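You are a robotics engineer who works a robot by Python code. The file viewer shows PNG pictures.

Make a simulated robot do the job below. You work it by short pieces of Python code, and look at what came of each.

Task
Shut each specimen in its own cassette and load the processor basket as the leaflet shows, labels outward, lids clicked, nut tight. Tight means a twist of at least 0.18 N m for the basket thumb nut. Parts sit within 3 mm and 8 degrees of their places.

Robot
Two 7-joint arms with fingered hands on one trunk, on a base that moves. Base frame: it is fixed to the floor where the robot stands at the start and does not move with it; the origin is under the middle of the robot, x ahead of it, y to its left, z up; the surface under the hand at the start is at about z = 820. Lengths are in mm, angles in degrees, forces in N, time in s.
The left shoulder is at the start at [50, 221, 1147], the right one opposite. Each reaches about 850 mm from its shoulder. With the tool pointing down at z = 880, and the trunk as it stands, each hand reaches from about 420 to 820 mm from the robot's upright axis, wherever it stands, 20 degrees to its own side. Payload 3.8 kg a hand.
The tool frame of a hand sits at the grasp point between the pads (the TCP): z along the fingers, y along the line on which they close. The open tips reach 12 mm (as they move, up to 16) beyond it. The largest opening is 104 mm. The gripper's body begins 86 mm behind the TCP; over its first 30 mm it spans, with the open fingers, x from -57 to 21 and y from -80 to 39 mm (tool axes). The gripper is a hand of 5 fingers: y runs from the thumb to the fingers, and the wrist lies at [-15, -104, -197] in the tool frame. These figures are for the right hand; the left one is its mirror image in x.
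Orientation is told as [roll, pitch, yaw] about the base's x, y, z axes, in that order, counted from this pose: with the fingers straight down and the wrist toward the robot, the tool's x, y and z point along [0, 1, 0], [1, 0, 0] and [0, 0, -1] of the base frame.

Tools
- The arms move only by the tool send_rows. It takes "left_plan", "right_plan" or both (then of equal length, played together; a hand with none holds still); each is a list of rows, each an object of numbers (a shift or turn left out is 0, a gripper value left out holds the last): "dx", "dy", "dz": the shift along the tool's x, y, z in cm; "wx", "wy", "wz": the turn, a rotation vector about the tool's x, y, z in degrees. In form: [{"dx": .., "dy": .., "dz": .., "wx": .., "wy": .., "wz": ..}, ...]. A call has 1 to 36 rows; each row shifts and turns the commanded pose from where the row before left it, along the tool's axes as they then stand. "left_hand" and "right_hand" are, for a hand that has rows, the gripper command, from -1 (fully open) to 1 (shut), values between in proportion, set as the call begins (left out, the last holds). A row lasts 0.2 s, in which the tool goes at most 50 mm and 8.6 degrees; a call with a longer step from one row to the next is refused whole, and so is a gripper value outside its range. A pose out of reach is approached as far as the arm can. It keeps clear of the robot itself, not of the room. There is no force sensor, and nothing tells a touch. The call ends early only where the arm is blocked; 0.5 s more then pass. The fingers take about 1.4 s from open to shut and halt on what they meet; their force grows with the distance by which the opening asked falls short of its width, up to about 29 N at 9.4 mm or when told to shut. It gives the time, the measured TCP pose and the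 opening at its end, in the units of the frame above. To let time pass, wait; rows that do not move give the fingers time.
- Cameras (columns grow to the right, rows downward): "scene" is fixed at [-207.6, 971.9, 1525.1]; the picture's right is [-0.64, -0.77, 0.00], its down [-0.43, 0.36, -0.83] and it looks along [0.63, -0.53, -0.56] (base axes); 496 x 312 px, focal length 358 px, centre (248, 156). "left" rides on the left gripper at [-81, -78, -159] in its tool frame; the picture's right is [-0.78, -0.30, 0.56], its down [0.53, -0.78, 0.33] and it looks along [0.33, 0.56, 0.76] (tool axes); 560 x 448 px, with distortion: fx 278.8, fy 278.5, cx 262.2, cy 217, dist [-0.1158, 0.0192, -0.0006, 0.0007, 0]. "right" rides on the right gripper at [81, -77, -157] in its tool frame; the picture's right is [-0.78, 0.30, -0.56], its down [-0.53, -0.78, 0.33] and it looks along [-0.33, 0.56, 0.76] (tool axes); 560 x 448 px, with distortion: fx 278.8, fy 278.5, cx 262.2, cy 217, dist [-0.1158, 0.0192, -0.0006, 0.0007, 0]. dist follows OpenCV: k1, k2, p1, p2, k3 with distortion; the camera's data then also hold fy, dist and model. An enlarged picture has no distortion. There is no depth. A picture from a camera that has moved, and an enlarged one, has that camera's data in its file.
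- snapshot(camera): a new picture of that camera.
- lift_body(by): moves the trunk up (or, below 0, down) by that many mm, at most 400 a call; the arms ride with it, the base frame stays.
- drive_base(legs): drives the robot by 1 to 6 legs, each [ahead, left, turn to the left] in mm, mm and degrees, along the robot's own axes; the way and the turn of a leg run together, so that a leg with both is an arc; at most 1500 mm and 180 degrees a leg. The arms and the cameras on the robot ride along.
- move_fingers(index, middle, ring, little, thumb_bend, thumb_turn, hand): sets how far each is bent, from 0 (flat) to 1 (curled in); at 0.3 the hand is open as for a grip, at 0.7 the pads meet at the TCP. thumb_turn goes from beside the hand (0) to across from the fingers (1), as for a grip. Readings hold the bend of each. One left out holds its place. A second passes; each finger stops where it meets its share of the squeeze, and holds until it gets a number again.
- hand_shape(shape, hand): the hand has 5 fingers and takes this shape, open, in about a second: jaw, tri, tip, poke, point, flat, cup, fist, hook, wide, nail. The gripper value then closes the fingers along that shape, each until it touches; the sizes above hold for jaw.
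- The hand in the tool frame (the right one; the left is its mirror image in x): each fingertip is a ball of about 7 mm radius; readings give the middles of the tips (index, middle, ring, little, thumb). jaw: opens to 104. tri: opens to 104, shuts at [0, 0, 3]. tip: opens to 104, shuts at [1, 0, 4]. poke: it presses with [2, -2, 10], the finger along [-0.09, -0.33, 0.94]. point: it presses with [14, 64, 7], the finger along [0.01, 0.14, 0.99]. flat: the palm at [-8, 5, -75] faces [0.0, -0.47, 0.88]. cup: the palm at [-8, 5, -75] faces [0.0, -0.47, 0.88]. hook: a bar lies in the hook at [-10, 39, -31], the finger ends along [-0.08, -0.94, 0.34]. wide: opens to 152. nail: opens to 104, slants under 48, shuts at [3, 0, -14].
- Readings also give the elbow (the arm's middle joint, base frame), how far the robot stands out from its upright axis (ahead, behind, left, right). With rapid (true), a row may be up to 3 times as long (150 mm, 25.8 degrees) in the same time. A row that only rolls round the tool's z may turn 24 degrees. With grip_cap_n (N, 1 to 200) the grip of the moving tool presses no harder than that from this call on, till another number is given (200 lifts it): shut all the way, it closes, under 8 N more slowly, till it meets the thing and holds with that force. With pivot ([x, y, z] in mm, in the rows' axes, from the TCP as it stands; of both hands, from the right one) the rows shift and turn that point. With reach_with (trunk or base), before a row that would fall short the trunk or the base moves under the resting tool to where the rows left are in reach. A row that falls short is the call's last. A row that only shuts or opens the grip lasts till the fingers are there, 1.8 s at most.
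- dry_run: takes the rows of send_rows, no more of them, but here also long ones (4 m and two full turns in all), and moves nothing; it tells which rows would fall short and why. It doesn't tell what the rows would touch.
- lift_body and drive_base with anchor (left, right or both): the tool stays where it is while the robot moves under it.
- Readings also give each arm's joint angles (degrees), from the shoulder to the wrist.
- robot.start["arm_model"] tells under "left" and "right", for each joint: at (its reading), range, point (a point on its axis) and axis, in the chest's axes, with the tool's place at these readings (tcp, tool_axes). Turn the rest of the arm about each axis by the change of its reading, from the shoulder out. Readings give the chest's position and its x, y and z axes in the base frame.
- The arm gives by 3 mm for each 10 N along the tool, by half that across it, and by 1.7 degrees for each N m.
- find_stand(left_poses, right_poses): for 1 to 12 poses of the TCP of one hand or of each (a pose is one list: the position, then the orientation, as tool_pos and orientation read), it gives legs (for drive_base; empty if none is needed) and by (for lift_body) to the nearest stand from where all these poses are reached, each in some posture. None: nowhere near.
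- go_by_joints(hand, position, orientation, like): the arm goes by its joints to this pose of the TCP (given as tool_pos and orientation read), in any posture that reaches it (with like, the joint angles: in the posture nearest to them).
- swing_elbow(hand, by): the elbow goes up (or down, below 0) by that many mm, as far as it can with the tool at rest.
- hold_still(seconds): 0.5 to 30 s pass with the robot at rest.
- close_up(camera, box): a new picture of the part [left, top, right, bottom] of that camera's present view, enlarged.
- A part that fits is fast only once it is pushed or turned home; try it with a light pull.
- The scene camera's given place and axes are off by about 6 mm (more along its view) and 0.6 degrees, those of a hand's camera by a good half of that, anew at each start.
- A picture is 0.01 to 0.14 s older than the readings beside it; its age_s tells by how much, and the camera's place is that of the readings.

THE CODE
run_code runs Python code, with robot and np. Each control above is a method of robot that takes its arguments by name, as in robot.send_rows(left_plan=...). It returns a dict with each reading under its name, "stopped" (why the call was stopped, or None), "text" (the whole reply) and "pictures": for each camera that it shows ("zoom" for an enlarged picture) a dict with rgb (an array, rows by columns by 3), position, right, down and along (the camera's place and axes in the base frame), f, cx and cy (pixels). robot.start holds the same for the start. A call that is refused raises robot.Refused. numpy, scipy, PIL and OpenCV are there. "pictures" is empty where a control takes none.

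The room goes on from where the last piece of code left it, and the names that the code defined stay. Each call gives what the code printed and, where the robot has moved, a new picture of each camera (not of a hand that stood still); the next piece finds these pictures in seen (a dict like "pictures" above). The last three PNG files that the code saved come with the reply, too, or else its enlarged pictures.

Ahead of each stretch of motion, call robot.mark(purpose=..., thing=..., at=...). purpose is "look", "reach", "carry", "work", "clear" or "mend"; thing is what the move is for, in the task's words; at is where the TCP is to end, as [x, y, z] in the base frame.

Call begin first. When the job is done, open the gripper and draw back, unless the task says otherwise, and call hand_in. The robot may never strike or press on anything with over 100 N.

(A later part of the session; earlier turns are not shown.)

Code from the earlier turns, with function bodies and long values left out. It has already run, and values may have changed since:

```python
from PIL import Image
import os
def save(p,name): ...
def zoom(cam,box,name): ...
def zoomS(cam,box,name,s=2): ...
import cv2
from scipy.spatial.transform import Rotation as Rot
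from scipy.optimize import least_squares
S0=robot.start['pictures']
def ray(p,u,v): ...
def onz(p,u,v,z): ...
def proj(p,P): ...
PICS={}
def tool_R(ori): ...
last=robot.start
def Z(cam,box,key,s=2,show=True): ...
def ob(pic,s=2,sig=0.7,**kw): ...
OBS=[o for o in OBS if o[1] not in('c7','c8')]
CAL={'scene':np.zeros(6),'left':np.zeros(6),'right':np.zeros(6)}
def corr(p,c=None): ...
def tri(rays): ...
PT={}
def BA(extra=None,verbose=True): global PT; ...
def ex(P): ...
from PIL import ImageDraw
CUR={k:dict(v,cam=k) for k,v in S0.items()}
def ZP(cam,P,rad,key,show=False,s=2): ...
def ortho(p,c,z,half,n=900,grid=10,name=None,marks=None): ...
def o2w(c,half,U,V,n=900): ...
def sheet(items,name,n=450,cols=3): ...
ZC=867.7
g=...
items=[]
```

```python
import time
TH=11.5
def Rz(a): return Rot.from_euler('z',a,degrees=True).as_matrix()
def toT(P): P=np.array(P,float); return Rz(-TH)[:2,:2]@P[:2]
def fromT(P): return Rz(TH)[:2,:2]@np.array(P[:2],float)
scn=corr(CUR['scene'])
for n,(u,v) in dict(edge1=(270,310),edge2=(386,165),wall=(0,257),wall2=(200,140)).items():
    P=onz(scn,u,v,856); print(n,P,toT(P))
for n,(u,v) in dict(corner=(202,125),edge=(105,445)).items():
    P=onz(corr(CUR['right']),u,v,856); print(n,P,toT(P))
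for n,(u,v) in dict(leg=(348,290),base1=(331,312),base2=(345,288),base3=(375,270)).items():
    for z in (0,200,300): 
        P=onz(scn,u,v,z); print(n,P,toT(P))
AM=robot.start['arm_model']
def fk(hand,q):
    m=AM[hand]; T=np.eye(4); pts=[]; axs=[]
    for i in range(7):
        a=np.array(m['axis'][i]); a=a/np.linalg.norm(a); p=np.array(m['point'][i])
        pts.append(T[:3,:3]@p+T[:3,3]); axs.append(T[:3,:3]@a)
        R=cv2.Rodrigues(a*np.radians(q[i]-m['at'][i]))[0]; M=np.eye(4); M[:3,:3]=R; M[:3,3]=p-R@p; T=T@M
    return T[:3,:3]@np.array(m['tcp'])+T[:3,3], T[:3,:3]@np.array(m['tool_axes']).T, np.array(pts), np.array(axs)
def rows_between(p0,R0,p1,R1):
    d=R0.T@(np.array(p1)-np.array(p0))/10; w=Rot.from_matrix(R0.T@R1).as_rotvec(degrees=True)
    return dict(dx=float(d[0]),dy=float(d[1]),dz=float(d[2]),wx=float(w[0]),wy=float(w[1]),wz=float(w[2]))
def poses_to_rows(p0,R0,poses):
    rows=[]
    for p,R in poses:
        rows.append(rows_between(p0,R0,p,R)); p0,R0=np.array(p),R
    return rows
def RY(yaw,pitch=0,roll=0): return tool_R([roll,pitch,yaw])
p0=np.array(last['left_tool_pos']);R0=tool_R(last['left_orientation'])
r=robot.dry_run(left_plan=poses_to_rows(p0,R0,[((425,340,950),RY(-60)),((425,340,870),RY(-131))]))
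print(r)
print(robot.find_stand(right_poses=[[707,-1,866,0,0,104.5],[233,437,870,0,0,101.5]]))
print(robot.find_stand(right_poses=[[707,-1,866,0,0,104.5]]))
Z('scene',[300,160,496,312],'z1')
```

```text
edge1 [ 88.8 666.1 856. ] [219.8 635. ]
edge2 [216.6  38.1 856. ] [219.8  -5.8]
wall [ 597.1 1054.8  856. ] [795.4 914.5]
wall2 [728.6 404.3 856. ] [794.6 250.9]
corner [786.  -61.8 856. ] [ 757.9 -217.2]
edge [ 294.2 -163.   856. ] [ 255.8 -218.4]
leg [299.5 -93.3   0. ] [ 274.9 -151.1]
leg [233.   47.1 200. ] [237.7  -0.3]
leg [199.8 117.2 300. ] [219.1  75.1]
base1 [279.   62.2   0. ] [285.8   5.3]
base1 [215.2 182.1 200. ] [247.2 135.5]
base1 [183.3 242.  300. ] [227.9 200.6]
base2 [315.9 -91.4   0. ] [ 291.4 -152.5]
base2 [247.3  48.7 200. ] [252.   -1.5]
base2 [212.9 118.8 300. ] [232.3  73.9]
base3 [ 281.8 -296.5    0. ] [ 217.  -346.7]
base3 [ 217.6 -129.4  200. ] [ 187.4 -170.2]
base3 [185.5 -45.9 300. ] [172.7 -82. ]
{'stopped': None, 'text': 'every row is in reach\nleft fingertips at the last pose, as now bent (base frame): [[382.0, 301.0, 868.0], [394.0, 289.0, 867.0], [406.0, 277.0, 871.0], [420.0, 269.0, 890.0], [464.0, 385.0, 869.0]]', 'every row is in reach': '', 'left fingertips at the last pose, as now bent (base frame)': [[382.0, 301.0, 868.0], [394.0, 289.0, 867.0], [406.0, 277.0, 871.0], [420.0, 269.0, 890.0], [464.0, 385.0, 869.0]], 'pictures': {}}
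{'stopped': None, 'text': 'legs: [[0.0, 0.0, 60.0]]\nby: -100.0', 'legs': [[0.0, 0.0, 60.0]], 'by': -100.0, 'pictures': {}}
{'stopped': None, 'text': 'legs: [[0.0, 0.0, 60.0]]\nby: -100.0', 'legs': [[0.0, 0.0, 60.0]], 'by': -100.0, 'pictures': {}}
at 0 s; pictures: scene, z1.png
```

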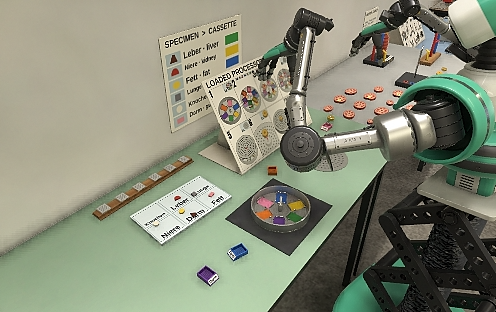

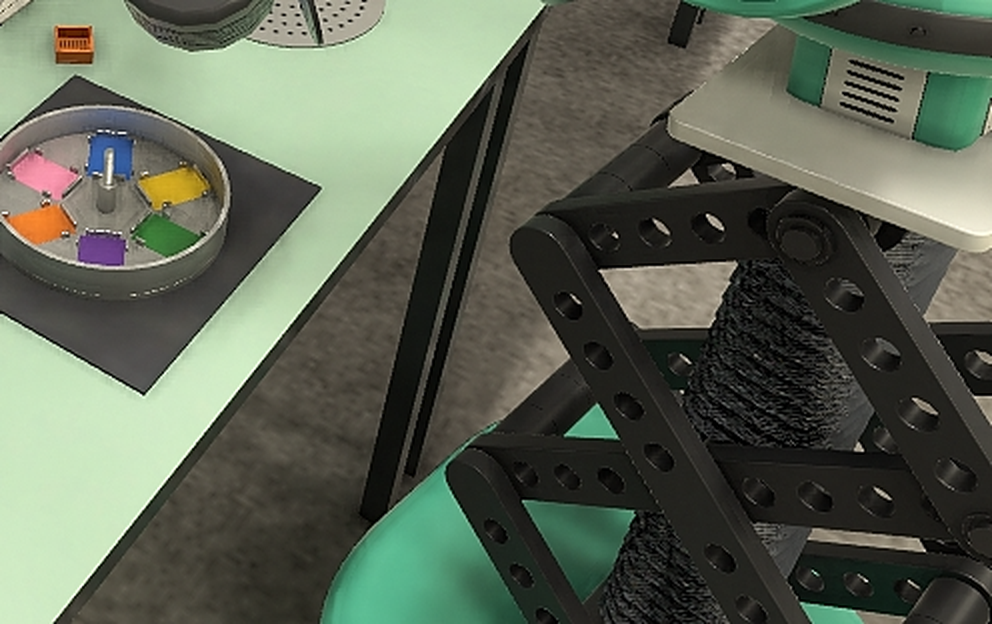

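```python
def cur(hand): return np.array(last[hand+'_tool_pos']),tool_R(last[hand+'_orientation'])
def dry(hand,poses,start=None):
    p0,R0=start or cur(hand)
    return robot.dry_run(**{hand+'_plan':poses_to_rows(p0,R0,poses)})
t=time.time()
for y in (-100,0,100,250,400):
  for x in (350,450,550,650,750):
    out=[]
    for sgn in (-1,1):
        y0=-30
        poses=[((x,y,950),RY(y0)),((x,y,868),RY(y0))]+[((x,y,868),RY(y0+sgn*10*i)) for i in range(1,22)]
        r=dry('left',poses); out.append(r['text'].split('\n')[0][:110])
    print(x,y,out)
  if time.time()-t>100: break
print(time.time()-t)
print(r['text'])
```

```text
350 -100 ['left hand would fall short: row 19, 20, 21, 22, 23 (row 19: the arm would meet the other arm; short by 0.0 mm ', 'left hand would fall short: row 14, 15, 16, 17, 18, 19, 20, 21, 22, 23 (row 14: joint 2, 7 at its end (1 is at']
450 -100 ['left hand would fall short: row 18, 19, 20, 21, 22, 23 (row 18: the arm would meet the other arm; short by 0.0', 'left hand would fall short: row 11, 12, 13, 14, 15, 16, 17, 18, 19, 20, 21, 22, 23 (row 11: the arm would meet']
550 -100 ['left hand would fall short: row 12, 13, 14, 15, 16, 17, 18, 19, 20, 21, 22, 23 (row 12: the arm is stretched; ', 'left hand would fall short: row 12, 13, 14, 15, 16, 17, 18, 19, 20, 21, 22, 23 (row 12: joint 2 at its end (1 ']
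650 -100 ['left hand would fall short: row 7, 8, 9, 10, 11, 12, 13, 14, 15, 16, 17, 18, 19, 20, 21, 22, 23 (row 7: the ar', 'left hand would fall short: row 7, 8, 9, 10, 11, 12, 13, 14, 15, 16, 17, 18, 19, 20, 21, 22, 23 (row 7: the ar']
750 -100 ['left hand would fall short: row 1, 2, 3, 4, 5, 6, 7, 8, 9, 10, 11, 12, 13, 14, 15, 16, 17, 18, 19, 20, 21, 22,', 'left hand would fall short: row 1, 2, 3, 4, 5, 6, 7, 8, 9, 10, 11, 12, 13, 14, 15, 16, 17, 18, 19, 20, 21, 22,']
350 0 ['every row is in reach', 'left hand would fall short: row 17, 18, 19, 20, 21, 22, 23 (row 17: joint 2, 7 at its end (1 is at the shoulde']
450 0 ['every row is in reach', 'left hand would fall short: row 18, 19, 20, 21, 22, 23 (row 18: joint 3, 7 at its end (1 is at the shoulder); ']
550 0 ['left hand would fall short: row 14, 15, 16, 17, 18, 19, 20, 21, 22, 23 (row 14: the arm is stretched; short by', 'left hand would fall short: row 17, 18, 19, 20, 21, 22, 23 (row 17: joint 2, 6 at its end (1 is at the shoulde']
650 0 ['left hand would fall short: row 8, 9, 10, 11, 12, 13, 14, 15, 16, 17, 18, 19, 20, 21, 22, 23 (row 8: the arm i', 'left hand would fall short: row 12, 13, 14, 15, 16, 17, 18, 19, 20, 21, 22, 23 (row 12: joint 2 at its end (1 ']
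750 0 ['left hand would fall short: row 1, 2, 3, 4, 5, 6, 7, 8, 9, 10, 11, 12, 13, 14, 15, 16, 17, 18, 19, 20, 21, 22,', 'left hand would fall short: row 1, 2, 3, 4, 5, 6, 7, 8, 9, 10, 11, 12, 13, 14, 15, 16, 17, 18, 19, 20, 21, 22,']
350 100 ['left hand would fall short: row 1, 2, 3, 4 (row 1: joint 4 at its end (1 is at the shoulder); short by 55.0 mm', 'left hand would fall short: row 1, 2, 3, 4, 5, 6, 7, 8, 9, 17, 18, 19, 20, 21, 22, 23 (row 1: joint 4 at its e']
450 100 ['every row is in reach', 'left hand would fall short: row 18, 19, 20, 21, 22, 23 (row 18: joint 3, 7 at its end (1 is at the shoulder); ']
550 100 ['left hand would fall short: row 20, 21, 22, 23 (row 20: joint 6, 7 at its end (1 is at the shoulder); short by', 'left hand would fall short: row 21, 22, 23 (row 21: joint 3, 7 at its end (1 is at the shoulder); short by 2.0']
650 100 ['left hand would fall short: row 9, 10, 11, 12, 13, 14, 15, 16, 17, 18, 19, 20, 21, 22, 23 (row 9: the arm is s', 'left hand would fall short: row 14, 15, 16, 17, 18, 19, 20, 21, 22, 23 (row 14: the arm is stretched; short by']
750 100 ['left hand would fall short: row 3, 4, 5, 6, 7, 8, 9, 10, 11, 12, 13, 14, 15, 16, 17, 18, 19, 20, 21, 22, 23 (r', 'left hand would fall short: row 9, 10, 11, 12, 13, 14, 15, 16, 17, 18, 19, 20, 21, 22, 23 (row 9: the arm is s']
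350 250 ['left hand would fall short: row 1, 2 (row 1: joint 4 at its end (1 is at the shoulder); short by 23.0 mm and 3', 'left hand would fall short: row 1, 2, 3, 4, 5, 6, 7, 8, 9, 10, 11, 12, 13, 14, 15, 16, 17, 18, 19, 20, 21, 22,']
450 250 ['left hand would fall short: row 22, 23 (row 22: joint 6, 7 at its end (1 is at the shoulder); short by 2.0 mm ', 'left hand would fall short: row 18, 19, 20, 21, 22, 23 (row 18: joint 3, 7 at its end (1 is at the shoulder); ']
550 250 ['left hand would fall short: row 19, 20, 21, 22, 23 (row 19: joint 6, 7 at its end (1 is at the shoulder); shor', 'left hand would fall short: row 22, 23 (row 22: joint 3, 7 at its end (1 is at the shoulder); short by 3.0 mm ']
650 250 ['left hand would fall short: row 8, 9, 10, 11, 12, 13, 14, 15, 16, 17, 18, 19, 20, 21, 22, 23 (row 8: the arm i', 'left hand would fall short: row 16, 17, 18, 19, 20, 21, 22, 23 (row 16: the arm is stretched; short by 1.0 mm ']
750 250 ['left hand would fall short: row 1, 2, 3, 4, 5, 6, 7, 8, 9, 10, 11, 12, 13, 14, 15, 16, 17, 18, 19, 20, 21, 22,', 'left hand would fall short: row 1, 2, 11, 12, 13, 14, 15, 16, 17, 18, 19, 20, 21, 22, 23 (row 1: the arm is st']
350 400 ['left hand would fall short: row 21, 22, 23 (row 21: joint 6, 7 at its end (1 is at the shoulder); short by 2.0', 'left hand would fall short: row 19, 20, 21, 22, 23 (row 19: joint 6, 7 at its end (1 is at the shoulder); shor']
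450 400 ['left hand would fall short: row 19, 20, 21, 22, 23 (row 19: joint 6, 7 at its end (1 is at the shoulder); shor', 'every row is in reach']
550 400 ['left hand would fall short: row 11, 12, 13, 14, 15, 16, 17, 18, 19, 20, 21, 22, 23 (row 11: the arm is stretch', 'left hand would fall short: row 23 (row 23: joint 6 at its end (1 is at the shoulder); short by 1.0 mm and 9.0']
650 400 ['left hand would fall short: row 5, 6, 7, 8, 9, 10, 11, 12, 13, 14, 15, 16, 17, 18, 19, 20, 21, 22, 23 (row 5: ', 'left hand would fall short: row 16, 17, 18, 19, 20, 21, 22, 23 (row 16: the arm is stretched; short by 1.0 mm ']
750 400 ['left hand would fall short: row 1, 2, 3, 4, 5, 6, 7, 8, 9, 10, 11, 12, 13, 14, 15, 16, 17, 18, 19, 20, 21, 22,', 'left hand would fall short: row 1, 2, 3, 4, 5, 6, 9, 10, 11, 12, 13, 14, 15, 16, 17, 18, 19, 20, 21, 22, 23 (r']
59.029958724975586
left hand would fall short: row 1, 2, 3, 4, 5, 6, 9, 10, 11, 12, 13, 14, 15, 16, 17, 18, 19, 20, 21, 22, 23 (row 1: the arm is stretched; short by 42.0 mm and 4.0 degrees; no clear posture reaches the last pose from here; it does with the base 200.0 mm ahead and 0.0 to the left and the trunk moved by -150.0; with reach_with the robot looks for a place from which the rows are in reach)
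left fingertips at the last pose, as now bent (base frame): [[692.0, 406.0, 866.0], [691.0, 389.0, 865.0], [690.0, 372.0, 869.0], [693.0, 357.0, 888.0], [809.0, 400.0, 867.0]]
at 0 s; pictures: scene
```

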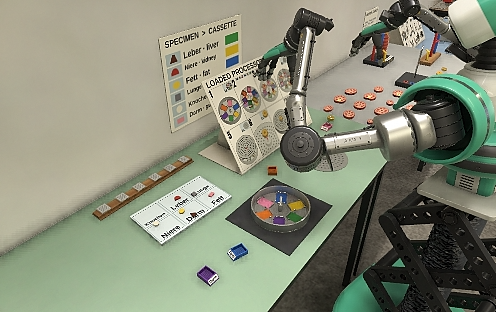

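```python
Z('left',[245,300,338,375],'z1')
Z('right',[185,310,278,385],'z2')
Z('right',[245,165,338,240],'z3')
```

```text
at 0 s; pictures: z1.png, z2.png, z3.png
```

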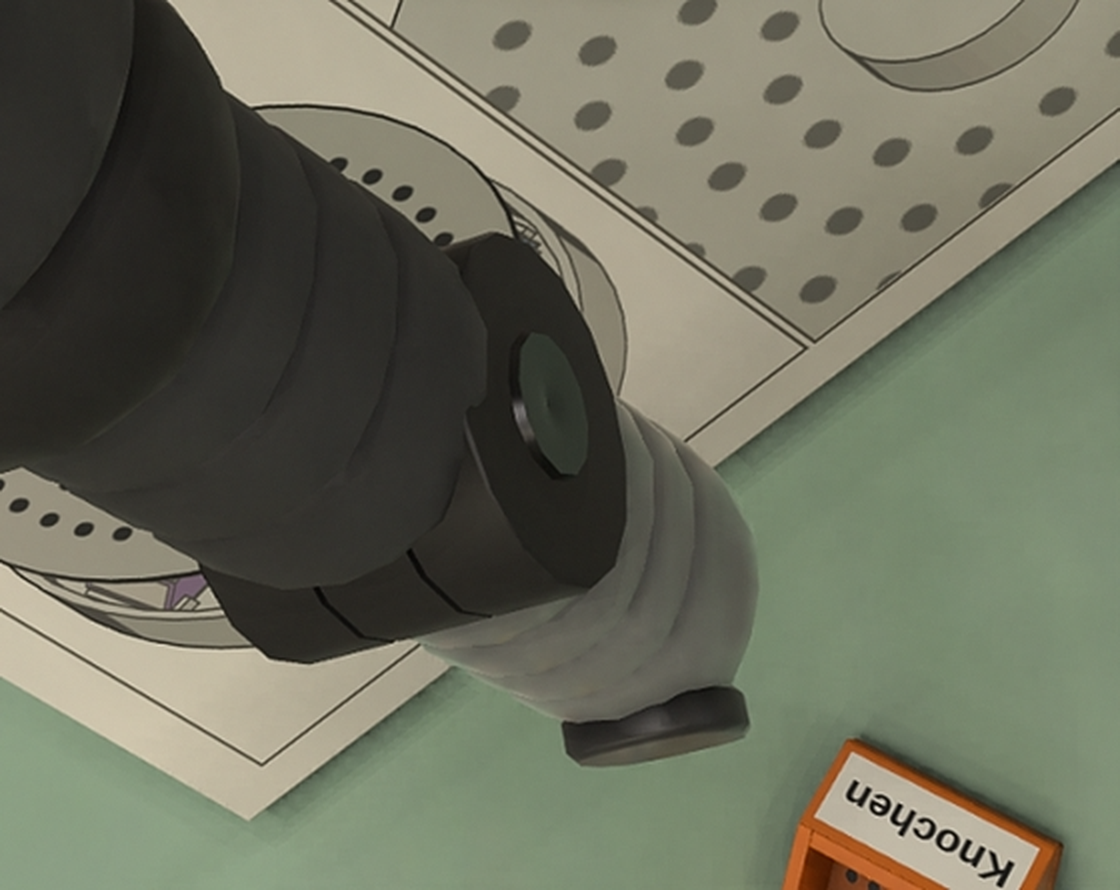

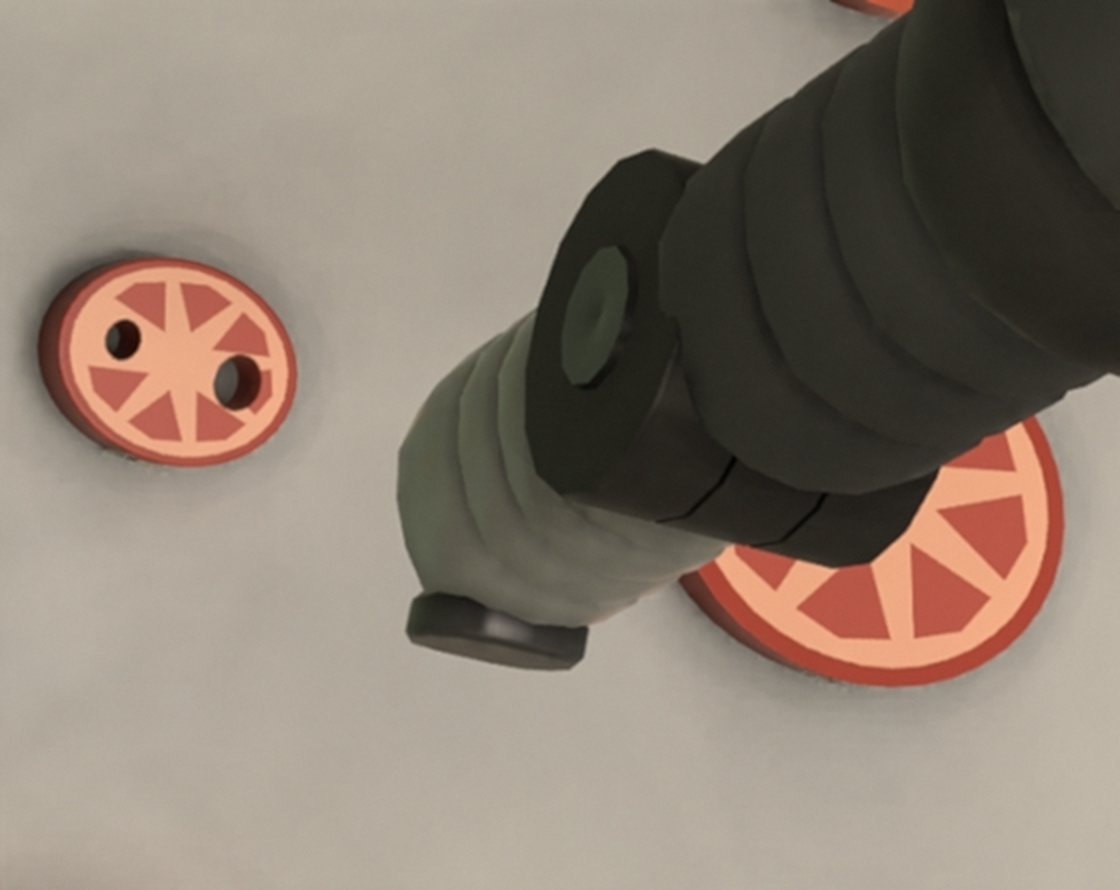

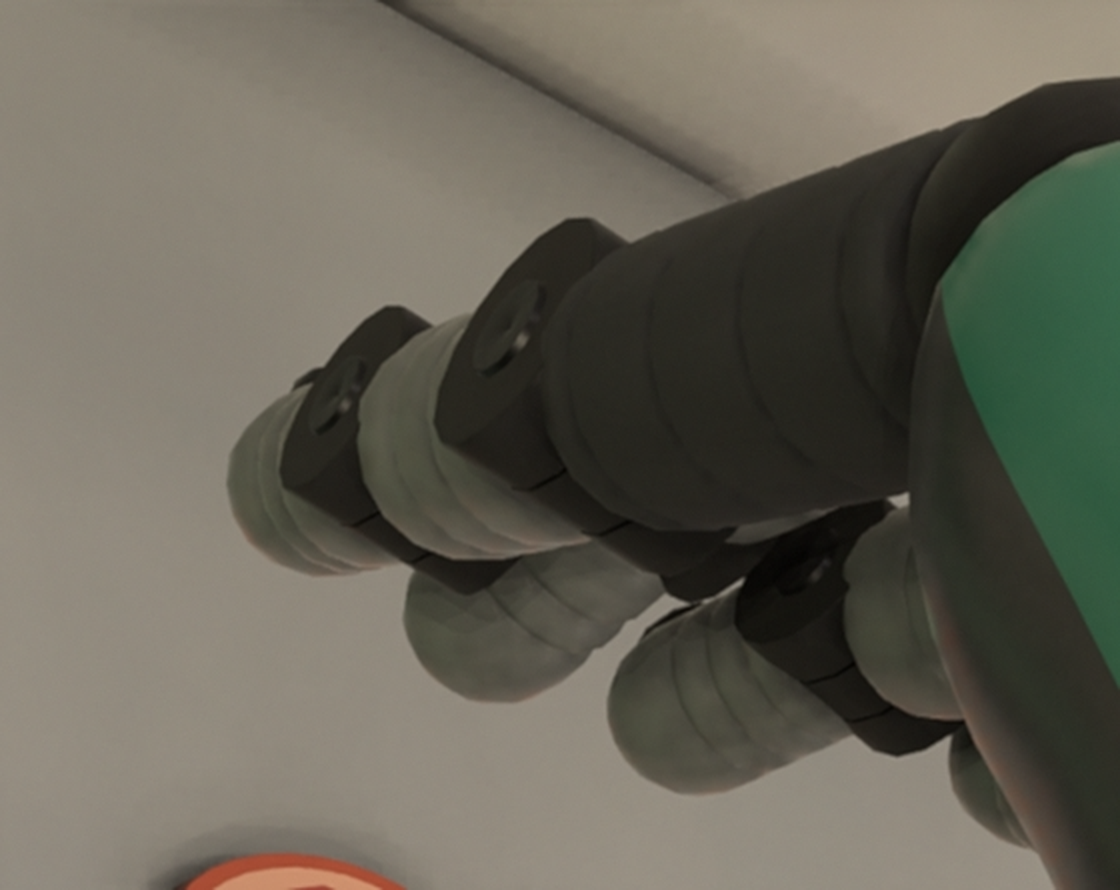

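```python
LOG=[]
def upd(r):
    global last
    if 'left_tool_pos' in r: last=r; LOG.append({k:v for k,v in r.items() if k not in('pictures',)})
    for k,v in r.get('pictures',{}).items():
        if k in CUR: CUR[k]=dict(v,cam=k)
    if r.get('stopped'): print('STOPPED',r['stopped'])
    return r
robot.mark(purpose='reach',thing='green cassette',at=[707,-1,870])
r=upd(robot.hand_shape(shape='tip',hand='right'))
robot.mark(purpose='reach',thing='orange cassette',at=[426,339,870])
r=upd(robot.hand_shape(shape='tip',hand='left'))
print(r['text'])
```

```text
clock: 1.8
left_tool_pos: [506.2, 240.5, 1100.7]
left_orientation: [0.0, -0.1, 0.1]
left_opening: 103.4
left_shape: tip
left_bend: [0.31, 0.9, 0.92, 0.92, 0.3, 0.97]
left_fingertips: [[-1.0, 58.0, 2.8], [9.0, -4.0, -41.6], [24.7, -8.1, -49.5], [36.2, -9.4, -55.2], [0.0, -58.9, 1.6]]
left_joint angles: [69.2, 48.7, -26.8, 115.0, 56.7, -107.7, 38.0]
left_elbow: [242.6, 430.7, 1074.2]
right_tool_pos: [472.2, -153.5, 1096.6]
right_orientation: [0.0, -0.1, -0.1]
right_opening: 103.9
right_shape: tip
right_bend: [0.3, 0.93, 0.95, 0.96, 0.3, 0.97]
right_fingertips: [[-0.6, 58.1, 2.1], [-9.2, -3.7, -46.9], [-24.7, -6.9, -54.9], [-35.7, -7.8, -61.1], [0.9, -59.6, 2.3]]
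right_joint angles: [89.7, 51.0, -53.6, 121.9, -113.8, 102.3, -120.6]
right_elbow: [253.6, -432.6, 1137.7]
trunk travel left (down, up): [-225.0, 231.0]
robot x, y, heading: [0.2, 0.9, -0.1]
stands out: [574.0, 316.0, 512.0, 508.0]
chest position: [11.9, -0.2, 1153.1]
chest axes: [[0.99, 0.0, -0.141], [0.0, 1.0, 0.0], [0.141, 0.0, 0.99]]
at 2 s; pictures: scene
```

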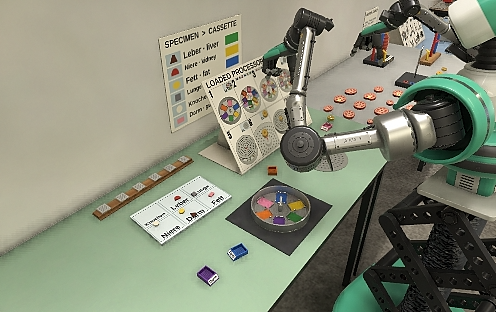

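```python
for c in('left','right'): upd(robot.snapshot(camera=c))
Z('scene',[235,35,318,87],'z1')
Z('scene',[335,10,418,62],'z2')
Z('left',[120,130,340,310],'z3')
for h in('left','right'):
    p,R=cur(h)
    for t in last[h+'_fingertips']: print(h,t,proj(corr(PICS['z1' if h=='left' else 'z2']),p+R@np.array(t))*2, proj(corr(PICS['z3']),p+R@np.array(t))*2 if h=='left' else '')
```

```text
left [-1.0, 58.0, 2.8] [[390.8 503.1]] [[642.8 376.6]]
left [9.0, -4.0, -41.6] [[539.5 414.2]] [[496.6 672.5]]
left [24.7, -8.1, -49.5] [[506.8 402.7]] [[366.4 750.7]]
left [36.2, -9.4, -55.2] [[477.2 392.4]] [[267.1 796.6]]
left [0.0, -58.9, 1.6] [[715.7 638.3]] [[ 877.9 1093.6]]
right [-0.6, 58.1, 2.1] [[213.7 527.5]] 
right [-9.2, -3.7, -46.9] [[435.6 408.4]] 
right [-24.7, -6.9, -54.9] [[481.1 373. ]] 
right [-35.7, -7.8, -61.1] [[509.6 345.1]] 
right [0.9, -59.6, 2.3] [[549.6 631.3]]
at 2 s; pictures: z1.png, z2.png, z3.png
```

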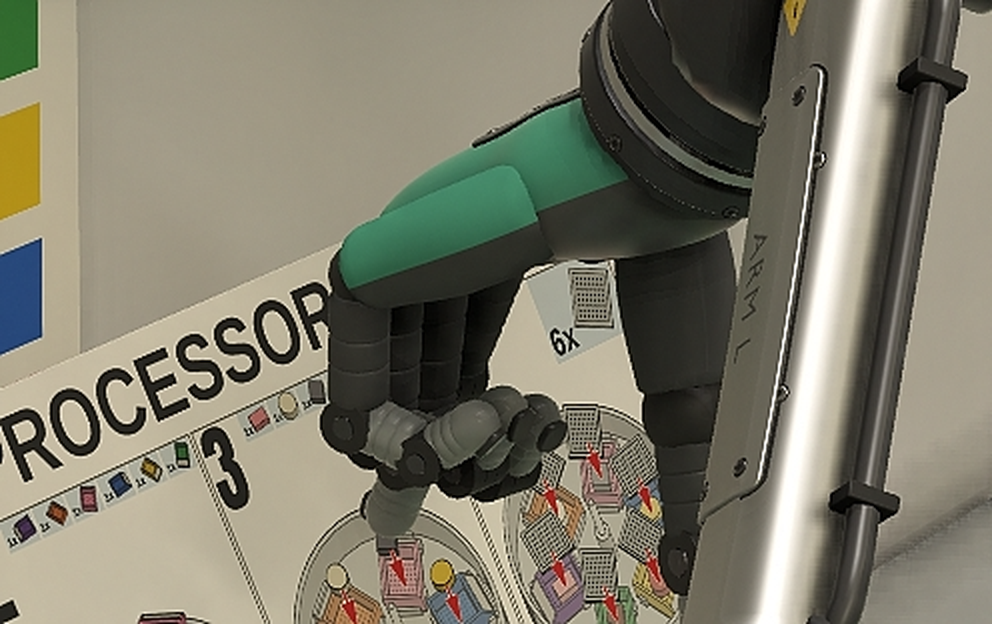

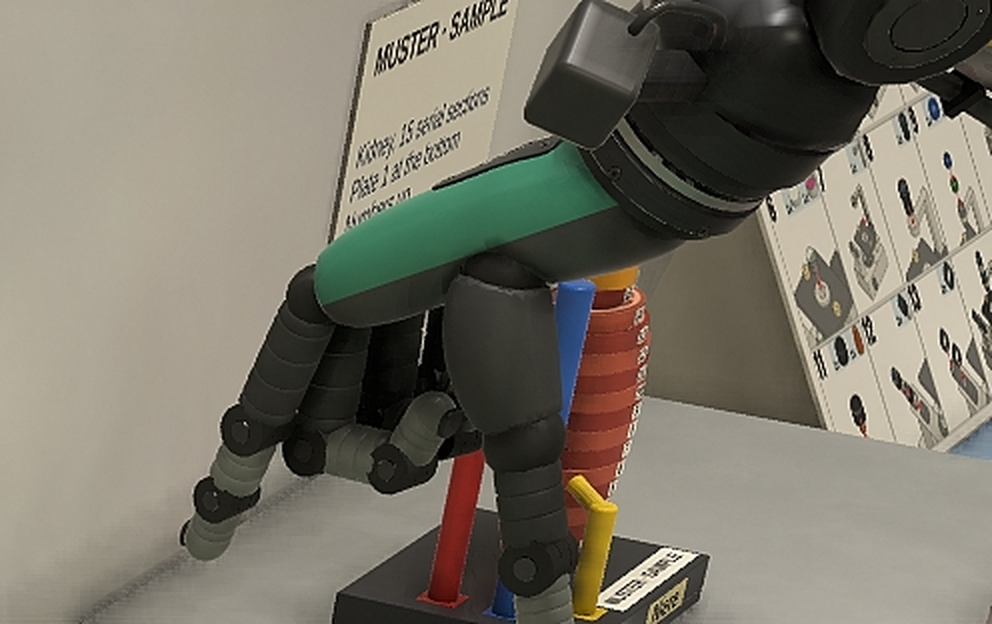

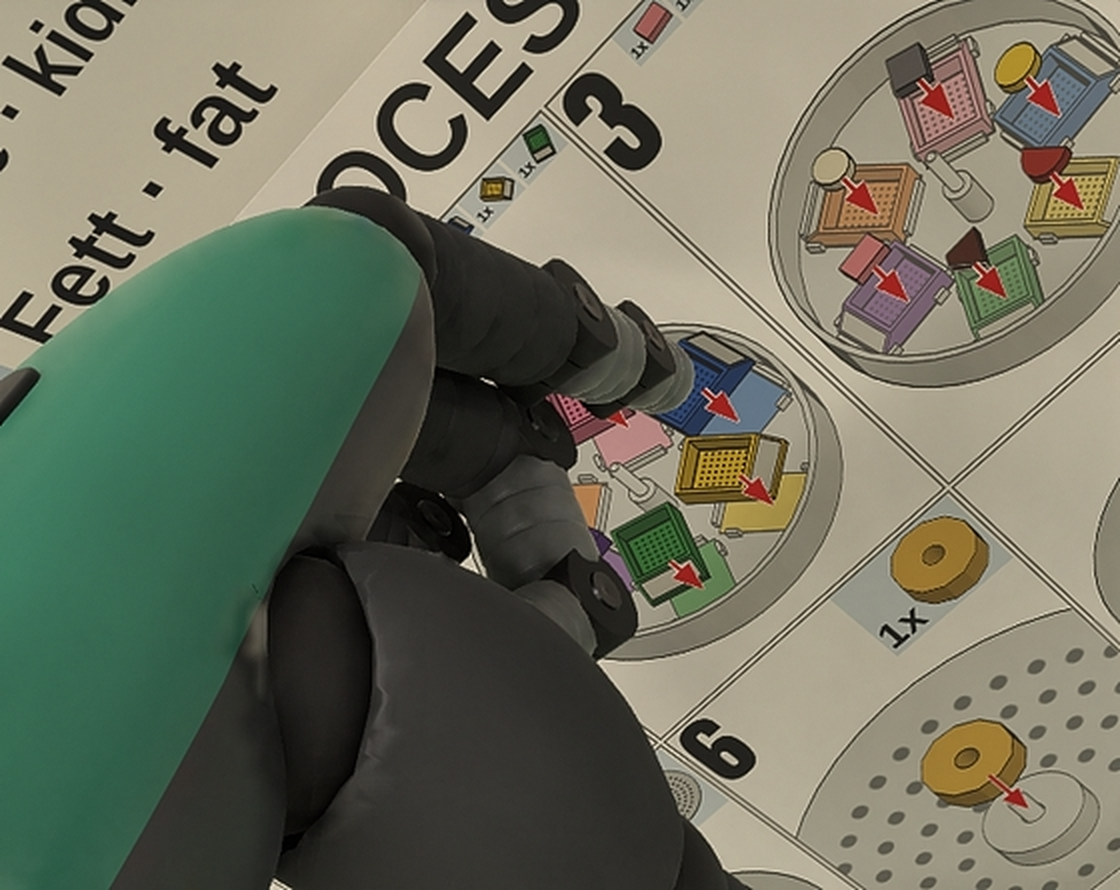

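```python
pb=Z('scene',[240,180,323,232],'Sb2',show=False)
def overlay(p,polys,name,s=2,cols=None,crop=None):
    im=Image.fromarray(p['rgb']); im=im.resize((im.width*s,im.height*s),Image.LANCZOS); d=ImageDraw.Draw(im)
    q=corr(p)
    for i,P in enumerate(polys):
        uv=proj(q,np.array(P,float))*s
        d.line([tuple(a) for a in uv],fill=(cols[i] if cols else (0,255,255)),width=1)
    if crop: im=im.crop(crop)
    im.save(name)
def circ(c,r,z,n=72): 
    a=np.linspace(0,2*np.pi,n+1); return np.stack([c[0]+r*np.cos(a),c[1]+r*np.sin(a),np.full(n+1,z)],1)
def rect(c,ang,x0,x1,hw,z):
    R=Rz(ang)[:2,:2]; return np.array([list(np.array(c[:2])+R@np.array(a))+[z] for a in[(x0,-hw),(x1,-hw),(x1,hw),(x0,hw),(x0,-hw)]])
BC=np.array([282.,446.5]); BA0=11.5
POCK={'pink':0,'blue':-60,'yellow':-120,'green':180,'purple':120,'orange':60}
polys=[circ(BC,78,883),circ(BC,78,858),circ(BC,6,883),circ(BC,6,861),circ(BC,3,905)]+[rect(BC,BA0+a,29,70,14.5,861) for a in POCK.values()]
overlay(pb,polys,'o1.png',s=3)
im=Image.fromarray(pb['rgb']).resize((1488,936),Image.LANCZOS); im.save('o2.png')
```

```text
at 2 s; pictures: o1.png, o2.png
```

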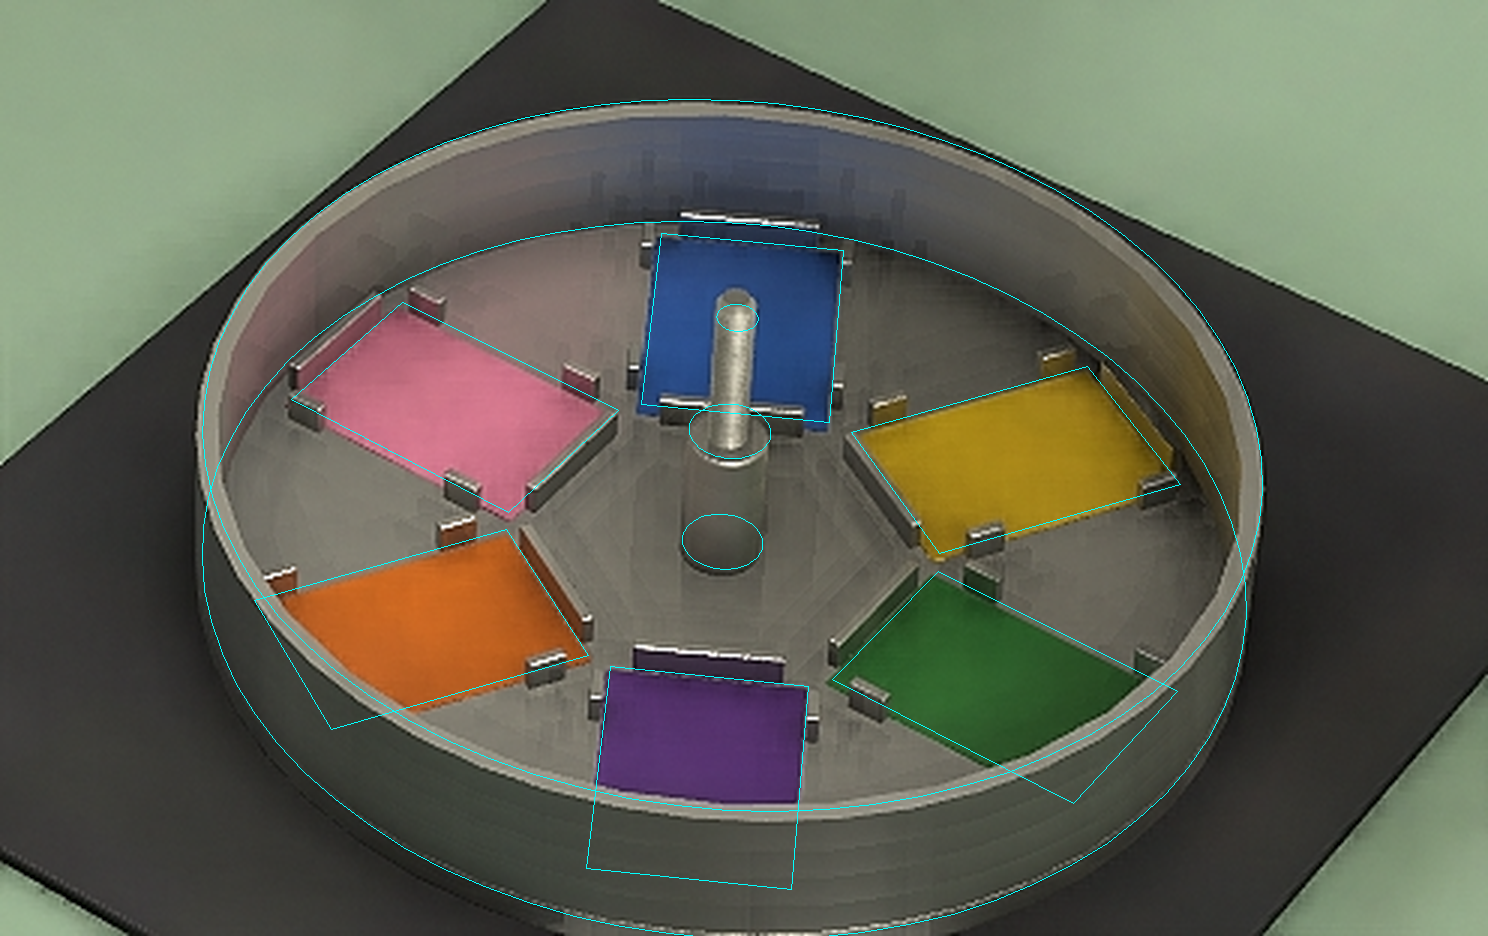

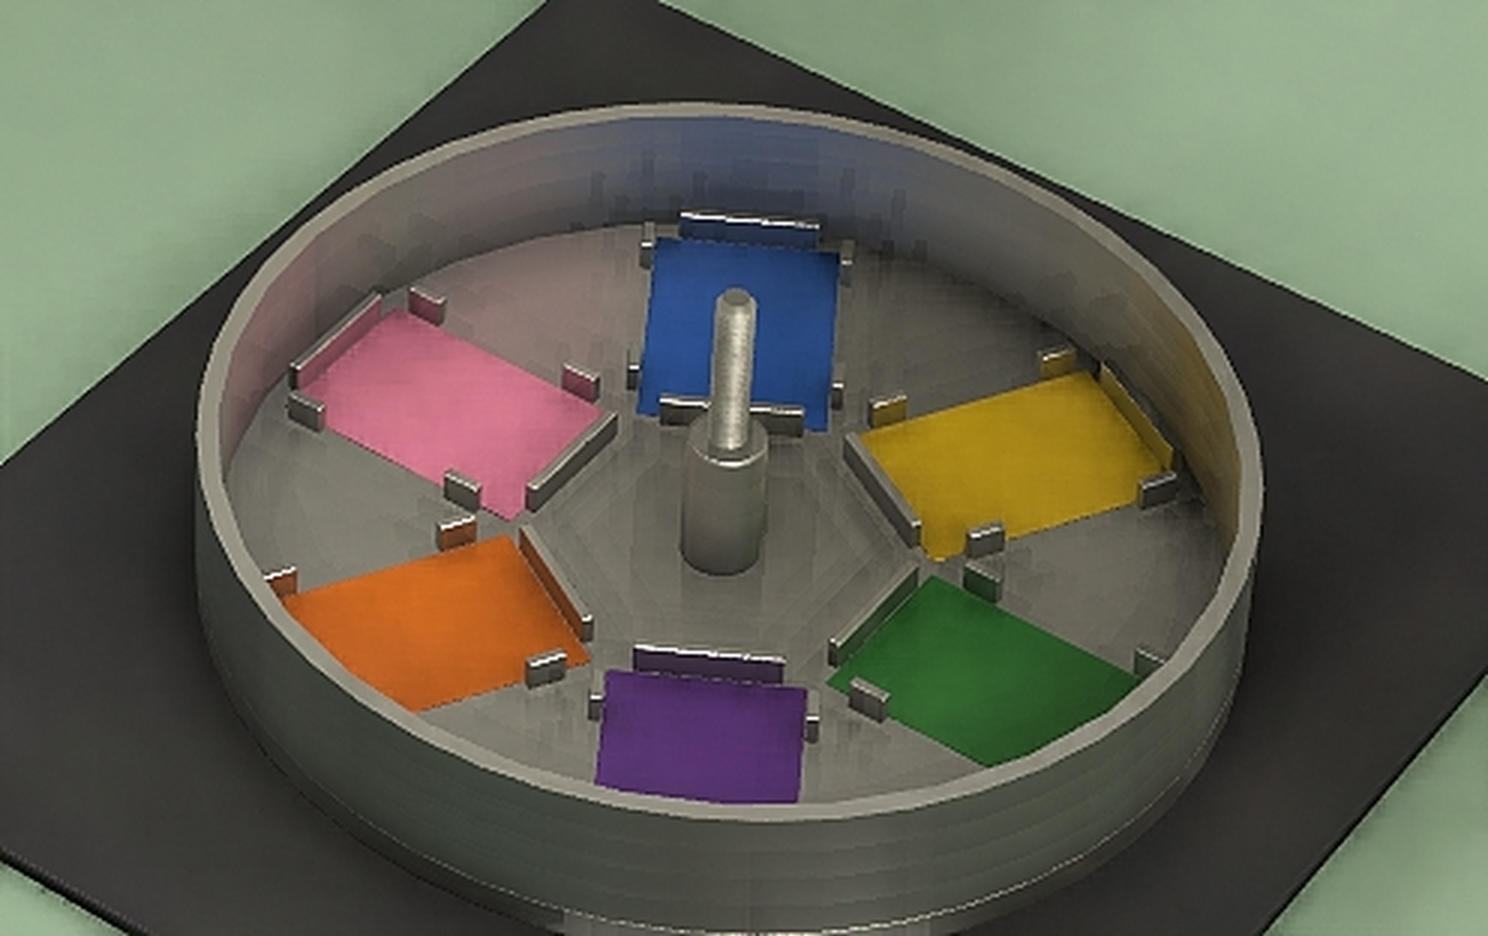

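```python
def chest(stand,lift=0):
    x,y,h=stand; R=Rz(h)@Rot.from_euler('y',8.11,degrees=True).as_matrix()
    return np.array([x,y,0])+Rz(h)@np.array([11.7,-1,1153.1+lift]),R
def ik(hand,p,R,q0,stand,lift=0,it=60,qref=None):
    cp,cR=chest(stand,lift); pt=cR.T@(np.array(p)-cp); Rt=cR.T@R
    rng=np.array(AM[hand]['range']); q=np.array(q0,float); mid=rng.mean(1); half=(rng[:,1]-rng[:,0])/2
    for k in range(it):
        t,Rr,pts,axs=fk(hand,q)
        e=np.concatenate([pt-t,200*cv2.Rodrigues(Rt@Rr.T)[0].ravel()])
        J=np.vstack([np.cross(axs,t-pts).T,200*axs.T])
        s=(q-mid)/half; w=1/(1+30*np.abs(s)**16); Jw=J*w
        Ji=(w[:,None]*Jw.T)@np.linalg.inv(Jw@Jw.T+100*np.eye(6))
        g=-0.15*s**7
        dq=Ji@(e*min(1,60/(np.linalg.norm(e)+1e-9)))+(np.eye(7)-Ji@J)@g*(k<it-8)
        q=np.clip(q+np.degrees(dq),rng[:,0],rng[:,1])
        if np.linalg.norm(e)<0.3 and np.abs(dq).max()<2e-3: break
    t,Rr,pts,axs=fk(hand,q)
    err=np.linalg.norm(pt-t)+200*np.linalg.norm(cv2.Rodrigues(Rt@Rr.T)[0])
    return q,err,(cR@pts.T).T+cp,np.minimum(q-rng[:,0],rng[:,1]-q).min()
Q0={h:last[h+'_joint angles'] for h in('left','right')}
def ikyaw(hand,P,yaw,stand,lift=0):
    q=Q0[hand]; y0=stand[2]
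    p0=np.array([stand[0],stand[1],0])+Rz(y0)@np.array([500,150*(1 if hand=='left' else -1),900])
    for f in (0,0.33,0.66,1):
        q,err,pts,m=ik(hand,p0+(np.array(P)-p0)*f,RY(y0+(yaw-y0)*f),q,stand,lift,it=20 if f<1 else 50)
    return q,err,pts,m
def pocket(k,r=49.3): a=np.radians(BA0+POCK[k]); return BC+r*np.array([np.cos(a),np.sin(a)])
CAS={'purple':((238.2,717.3),189.5),'blue':((243.7,620.3),84),'orange':((423.5,341.7),-41.5),'pink':((492.5,-5.3),100),'green':((707,-1),194.5),'yellow':((381.5,-9.3),177.5)}
opts=[('right','green',104.5,101.5),('right','yellow',87.5,161.5),('right','yellow',-92.5,-18.5),('right','pink',10,-78.5),('right','pink',190,101.5),('right','orange',48.5,161.5),
('left','yellow',-92.5,-18.5),('left','pink',10,-78.5),('left','orange',-131.5,-18.5),('left','purple',99.5,41.5),('left','purple',-80.5,-138.5),('left','blue',-6,-138.5),('left','blue',174,41.5)]
def scan(stand,lift=0):
    print('stand',stand,lift)
    for h,k,y1,y2 in opts:
        a=ikyaw(h,[*CAS[k][0],872],y1,stand,lift); b=ikyaw(h,[*pocket(k),876],y2,stand,lift)
        print('  %5s %6s %6.1f: err %4.0f m %4.0f j4 %4.0f elb z %4.0f | %6.1f err %4.0f m %4.0f j4 %4.0f elb z %4.0f'%(h,k,y1,a[1],a[3],a[0][3],a[2][3][2],y2,b[1],b[3],b[0][3],b[2][3][2]))
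t=time.time()
scan((0,0,0))
scan((*fromT((-20,130)),11.5))
scan((*fromT((-20,60)),25))
print(time.time()-t)
```

```text
stand (0, 0, 0) 0
  right  green  104.5: err  106 m    0 j4    8 elb z 1102 |  101.5 err  160 m    0 j4   69 elb z 1105
  right yellow   87.5: err   37 m    0 j4  126 elb z 1305 |  161.5 err  226 m    0 j4   66 elb z 1228
  right yellow  -92.5: err    0 m   20 j4   97 elb z 1235 |  -18.5 err  199 m    0 j4   78 elb z 1017
  right   pink   10.0: err    0 m   32 j4  112 elb z 1167 |  -78.5 err  417 m    0 j4   63 elb z  938
  right   pink  190.0: err  244 m    0 j4   49 elb z 1219 |  101.5 err  229 m    0 j4   57 elb z 1095
  right orange   48.5: err   15 m    0 j4   60 elb z 1084 |  161.5 err  330 m    0 j4   58 elb z 1198
   left yellow  -92.5: err    0 m   28 j4  116 elb z  986 |  -18.5 err    0 m    4 j4  140 elb z 1300
   left   pink   10.0: err    0 m   29 j4  108 elb z 1123 |  -78.5 err    0 m   36 j4  100 elb z 1153
   left orange -131.5: err    0 m   22 j4   85 elb z 1141 |  -18.5 err    0 m   16 j4  120 elb z 1304
   left purple   99.5: err    0 m   27 j4  101 elb z 1263 |   41.5 err    7 m    0 j4  144 elb z 1244
   left purple  -80.5: err   12 m    5 j4   12 elb z 1114 | -138.5 err    0 m   20 j4  102 elb z 1204
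   left   blue   -6.0: err    0 m   17 j4  101 elb z 1304 | -138.5 err    0 m   14 j4  102 elb z 1138
   left   blue  174.0: err    0 m   12 j4   89 elb z 1302 |   41.5 err   23 m    0 j4  144 elb z 1267
stand (np.float64(-45.51632556665223), np.float64(123.40285291236391), 11.5) 0
  right  green  104.5: err  100 m    0 j4    4 elb z 1093 |  101.5 err    9 m    3 j4   92 elb z 1175
  right yellow   87.5: err  109 m    0 j4  136 elb z 1201 |  161.5 err   37 m    0 j4   66 elb z 1244
  right yellow  -92.5: err    0 m   16 j4  117 elb z 1219 |  -18.5 err    4 m    0 j4   78 elb z 1107
  right   pink   10.0: err    0 m   22 j4  122 elb z 1133 |  -78.5 err  135 m    0 j4   51 elb z 1103
  right   pink  190.0: err  291 m    0 j4   19 elb z 1123 |  101.5 err   12 m    0 j4   70 elb z 1250
  right orange   48.5: err    0 m   36 j4   93 elb z 1149 |  161.5 err  127 m    0 j4   50 elb z 1204
   left yellow  -92.5: err    0 m   22 j4   80 elb z 1030 |  -18.5 err    6 m    0 j4  144 elb z 1160
   left   pink   10.0: err    0 m    5 j4   62 elb z 1088 |  -78.5 err    0 m   36 j4  104 elb z 1049
   left orange -131.5: err    0 m   23 j4   66 elb z 1121 |  -18.5 err    0 m   14 j4  130 elb z 1213
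   left purple   99.5: err    0 m   25 j4  113 elb z 1153 |   41.5 err   29 m    0 j4  144 elb z 1137
   left purple  -80.5: err    0 m   21 j4   66 elb z 1120 | -138.5 err    0 m   21 j4  104 elb z 1151
   left   blue   -6.0: err    0 m   17 j4  121 elb z 1320 | -138.5 err    0 m   23 j4   95 elb z 1140
   left   blue  174.0: err   41 m    0 j4   89 elb z 1207 |   41.5 err    0 m    5 j4  139 elb z 1134
stand (np.float64(-31.560570157448424), np.float64(54.808123588905836), 25) 0
  right  green  104.5: err   55 m    0 j4    2 elb z 1085 |  101.5 err    1 m    9 j4   86 elb z 1184
  right yellow   87.5: err   82 m    0 j4  143 elb z 1144 |  161.5 err    9 m    0 j4   58 elb z 1228
  right yellow  -92.5: err    0 m   15 j4  122 elb z 1214 |  -18.5 err    3 m    0 j4   67 elb z 1115
  right   pink   10.0: err    0 m   12 j4  132 elb z 1138 |  -78.5 err  125 m    0 j4   40 elb z 1114
  right   pink  190.0: err  289 m    0 j4   26 elb z 1127 |  101.5 err   59 m    1 j4   76 elb z 1185
  right orange   48.5: err    0 m   40 j4   95 elb z 1150 |  161.5 err   97 m    0 j4   38 elb z 1177
   left yellow  -92.5: err    0 m   19 j4   78 elb z 1047 |  -18.5 err    0 m   13 j4  131 elb z 1069
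   left   pink   10.0: err    0 m    3 j4   67 elb z 1080 |  -78.5 err    0 m   30 j4   84 elb z 1061
   left orange -131.5: err    0 m   15 j4   40 elb z 1135 |  -18.5 err    0 m   31 j4  113 elb z 1060
   left purple   99.5: err    0 m   25 j4   93 elb z 1103 |   41.5 err    0 m    9 j4  135 elb z 1083
   left purple  -80.5: err   12 m    9 j4   11 elb z 1112 | -138.5 err    0 m   18 j4   85 elb z 1173
   left   blue   -6.0: err    0 m   42 j4  102 elb z 1124 | -138.5 err    0 m   19 j4   77 elb z 1162
   left   blue  174.0: err    1 m    4 j4   72 elb z 1200 |   41.5 err    0 m   15 j4  129 elb z 1076
4.780709981918335
at 2 s; pictures: none, as the robot has not moved
```

```python
p=Z('scene',[300,140,496,312],'z1')
print(p['f'],p['cx'],p['cy'])
```

```text
649.3 46.1 29.0
at 2 s; pictures: z1.png
```

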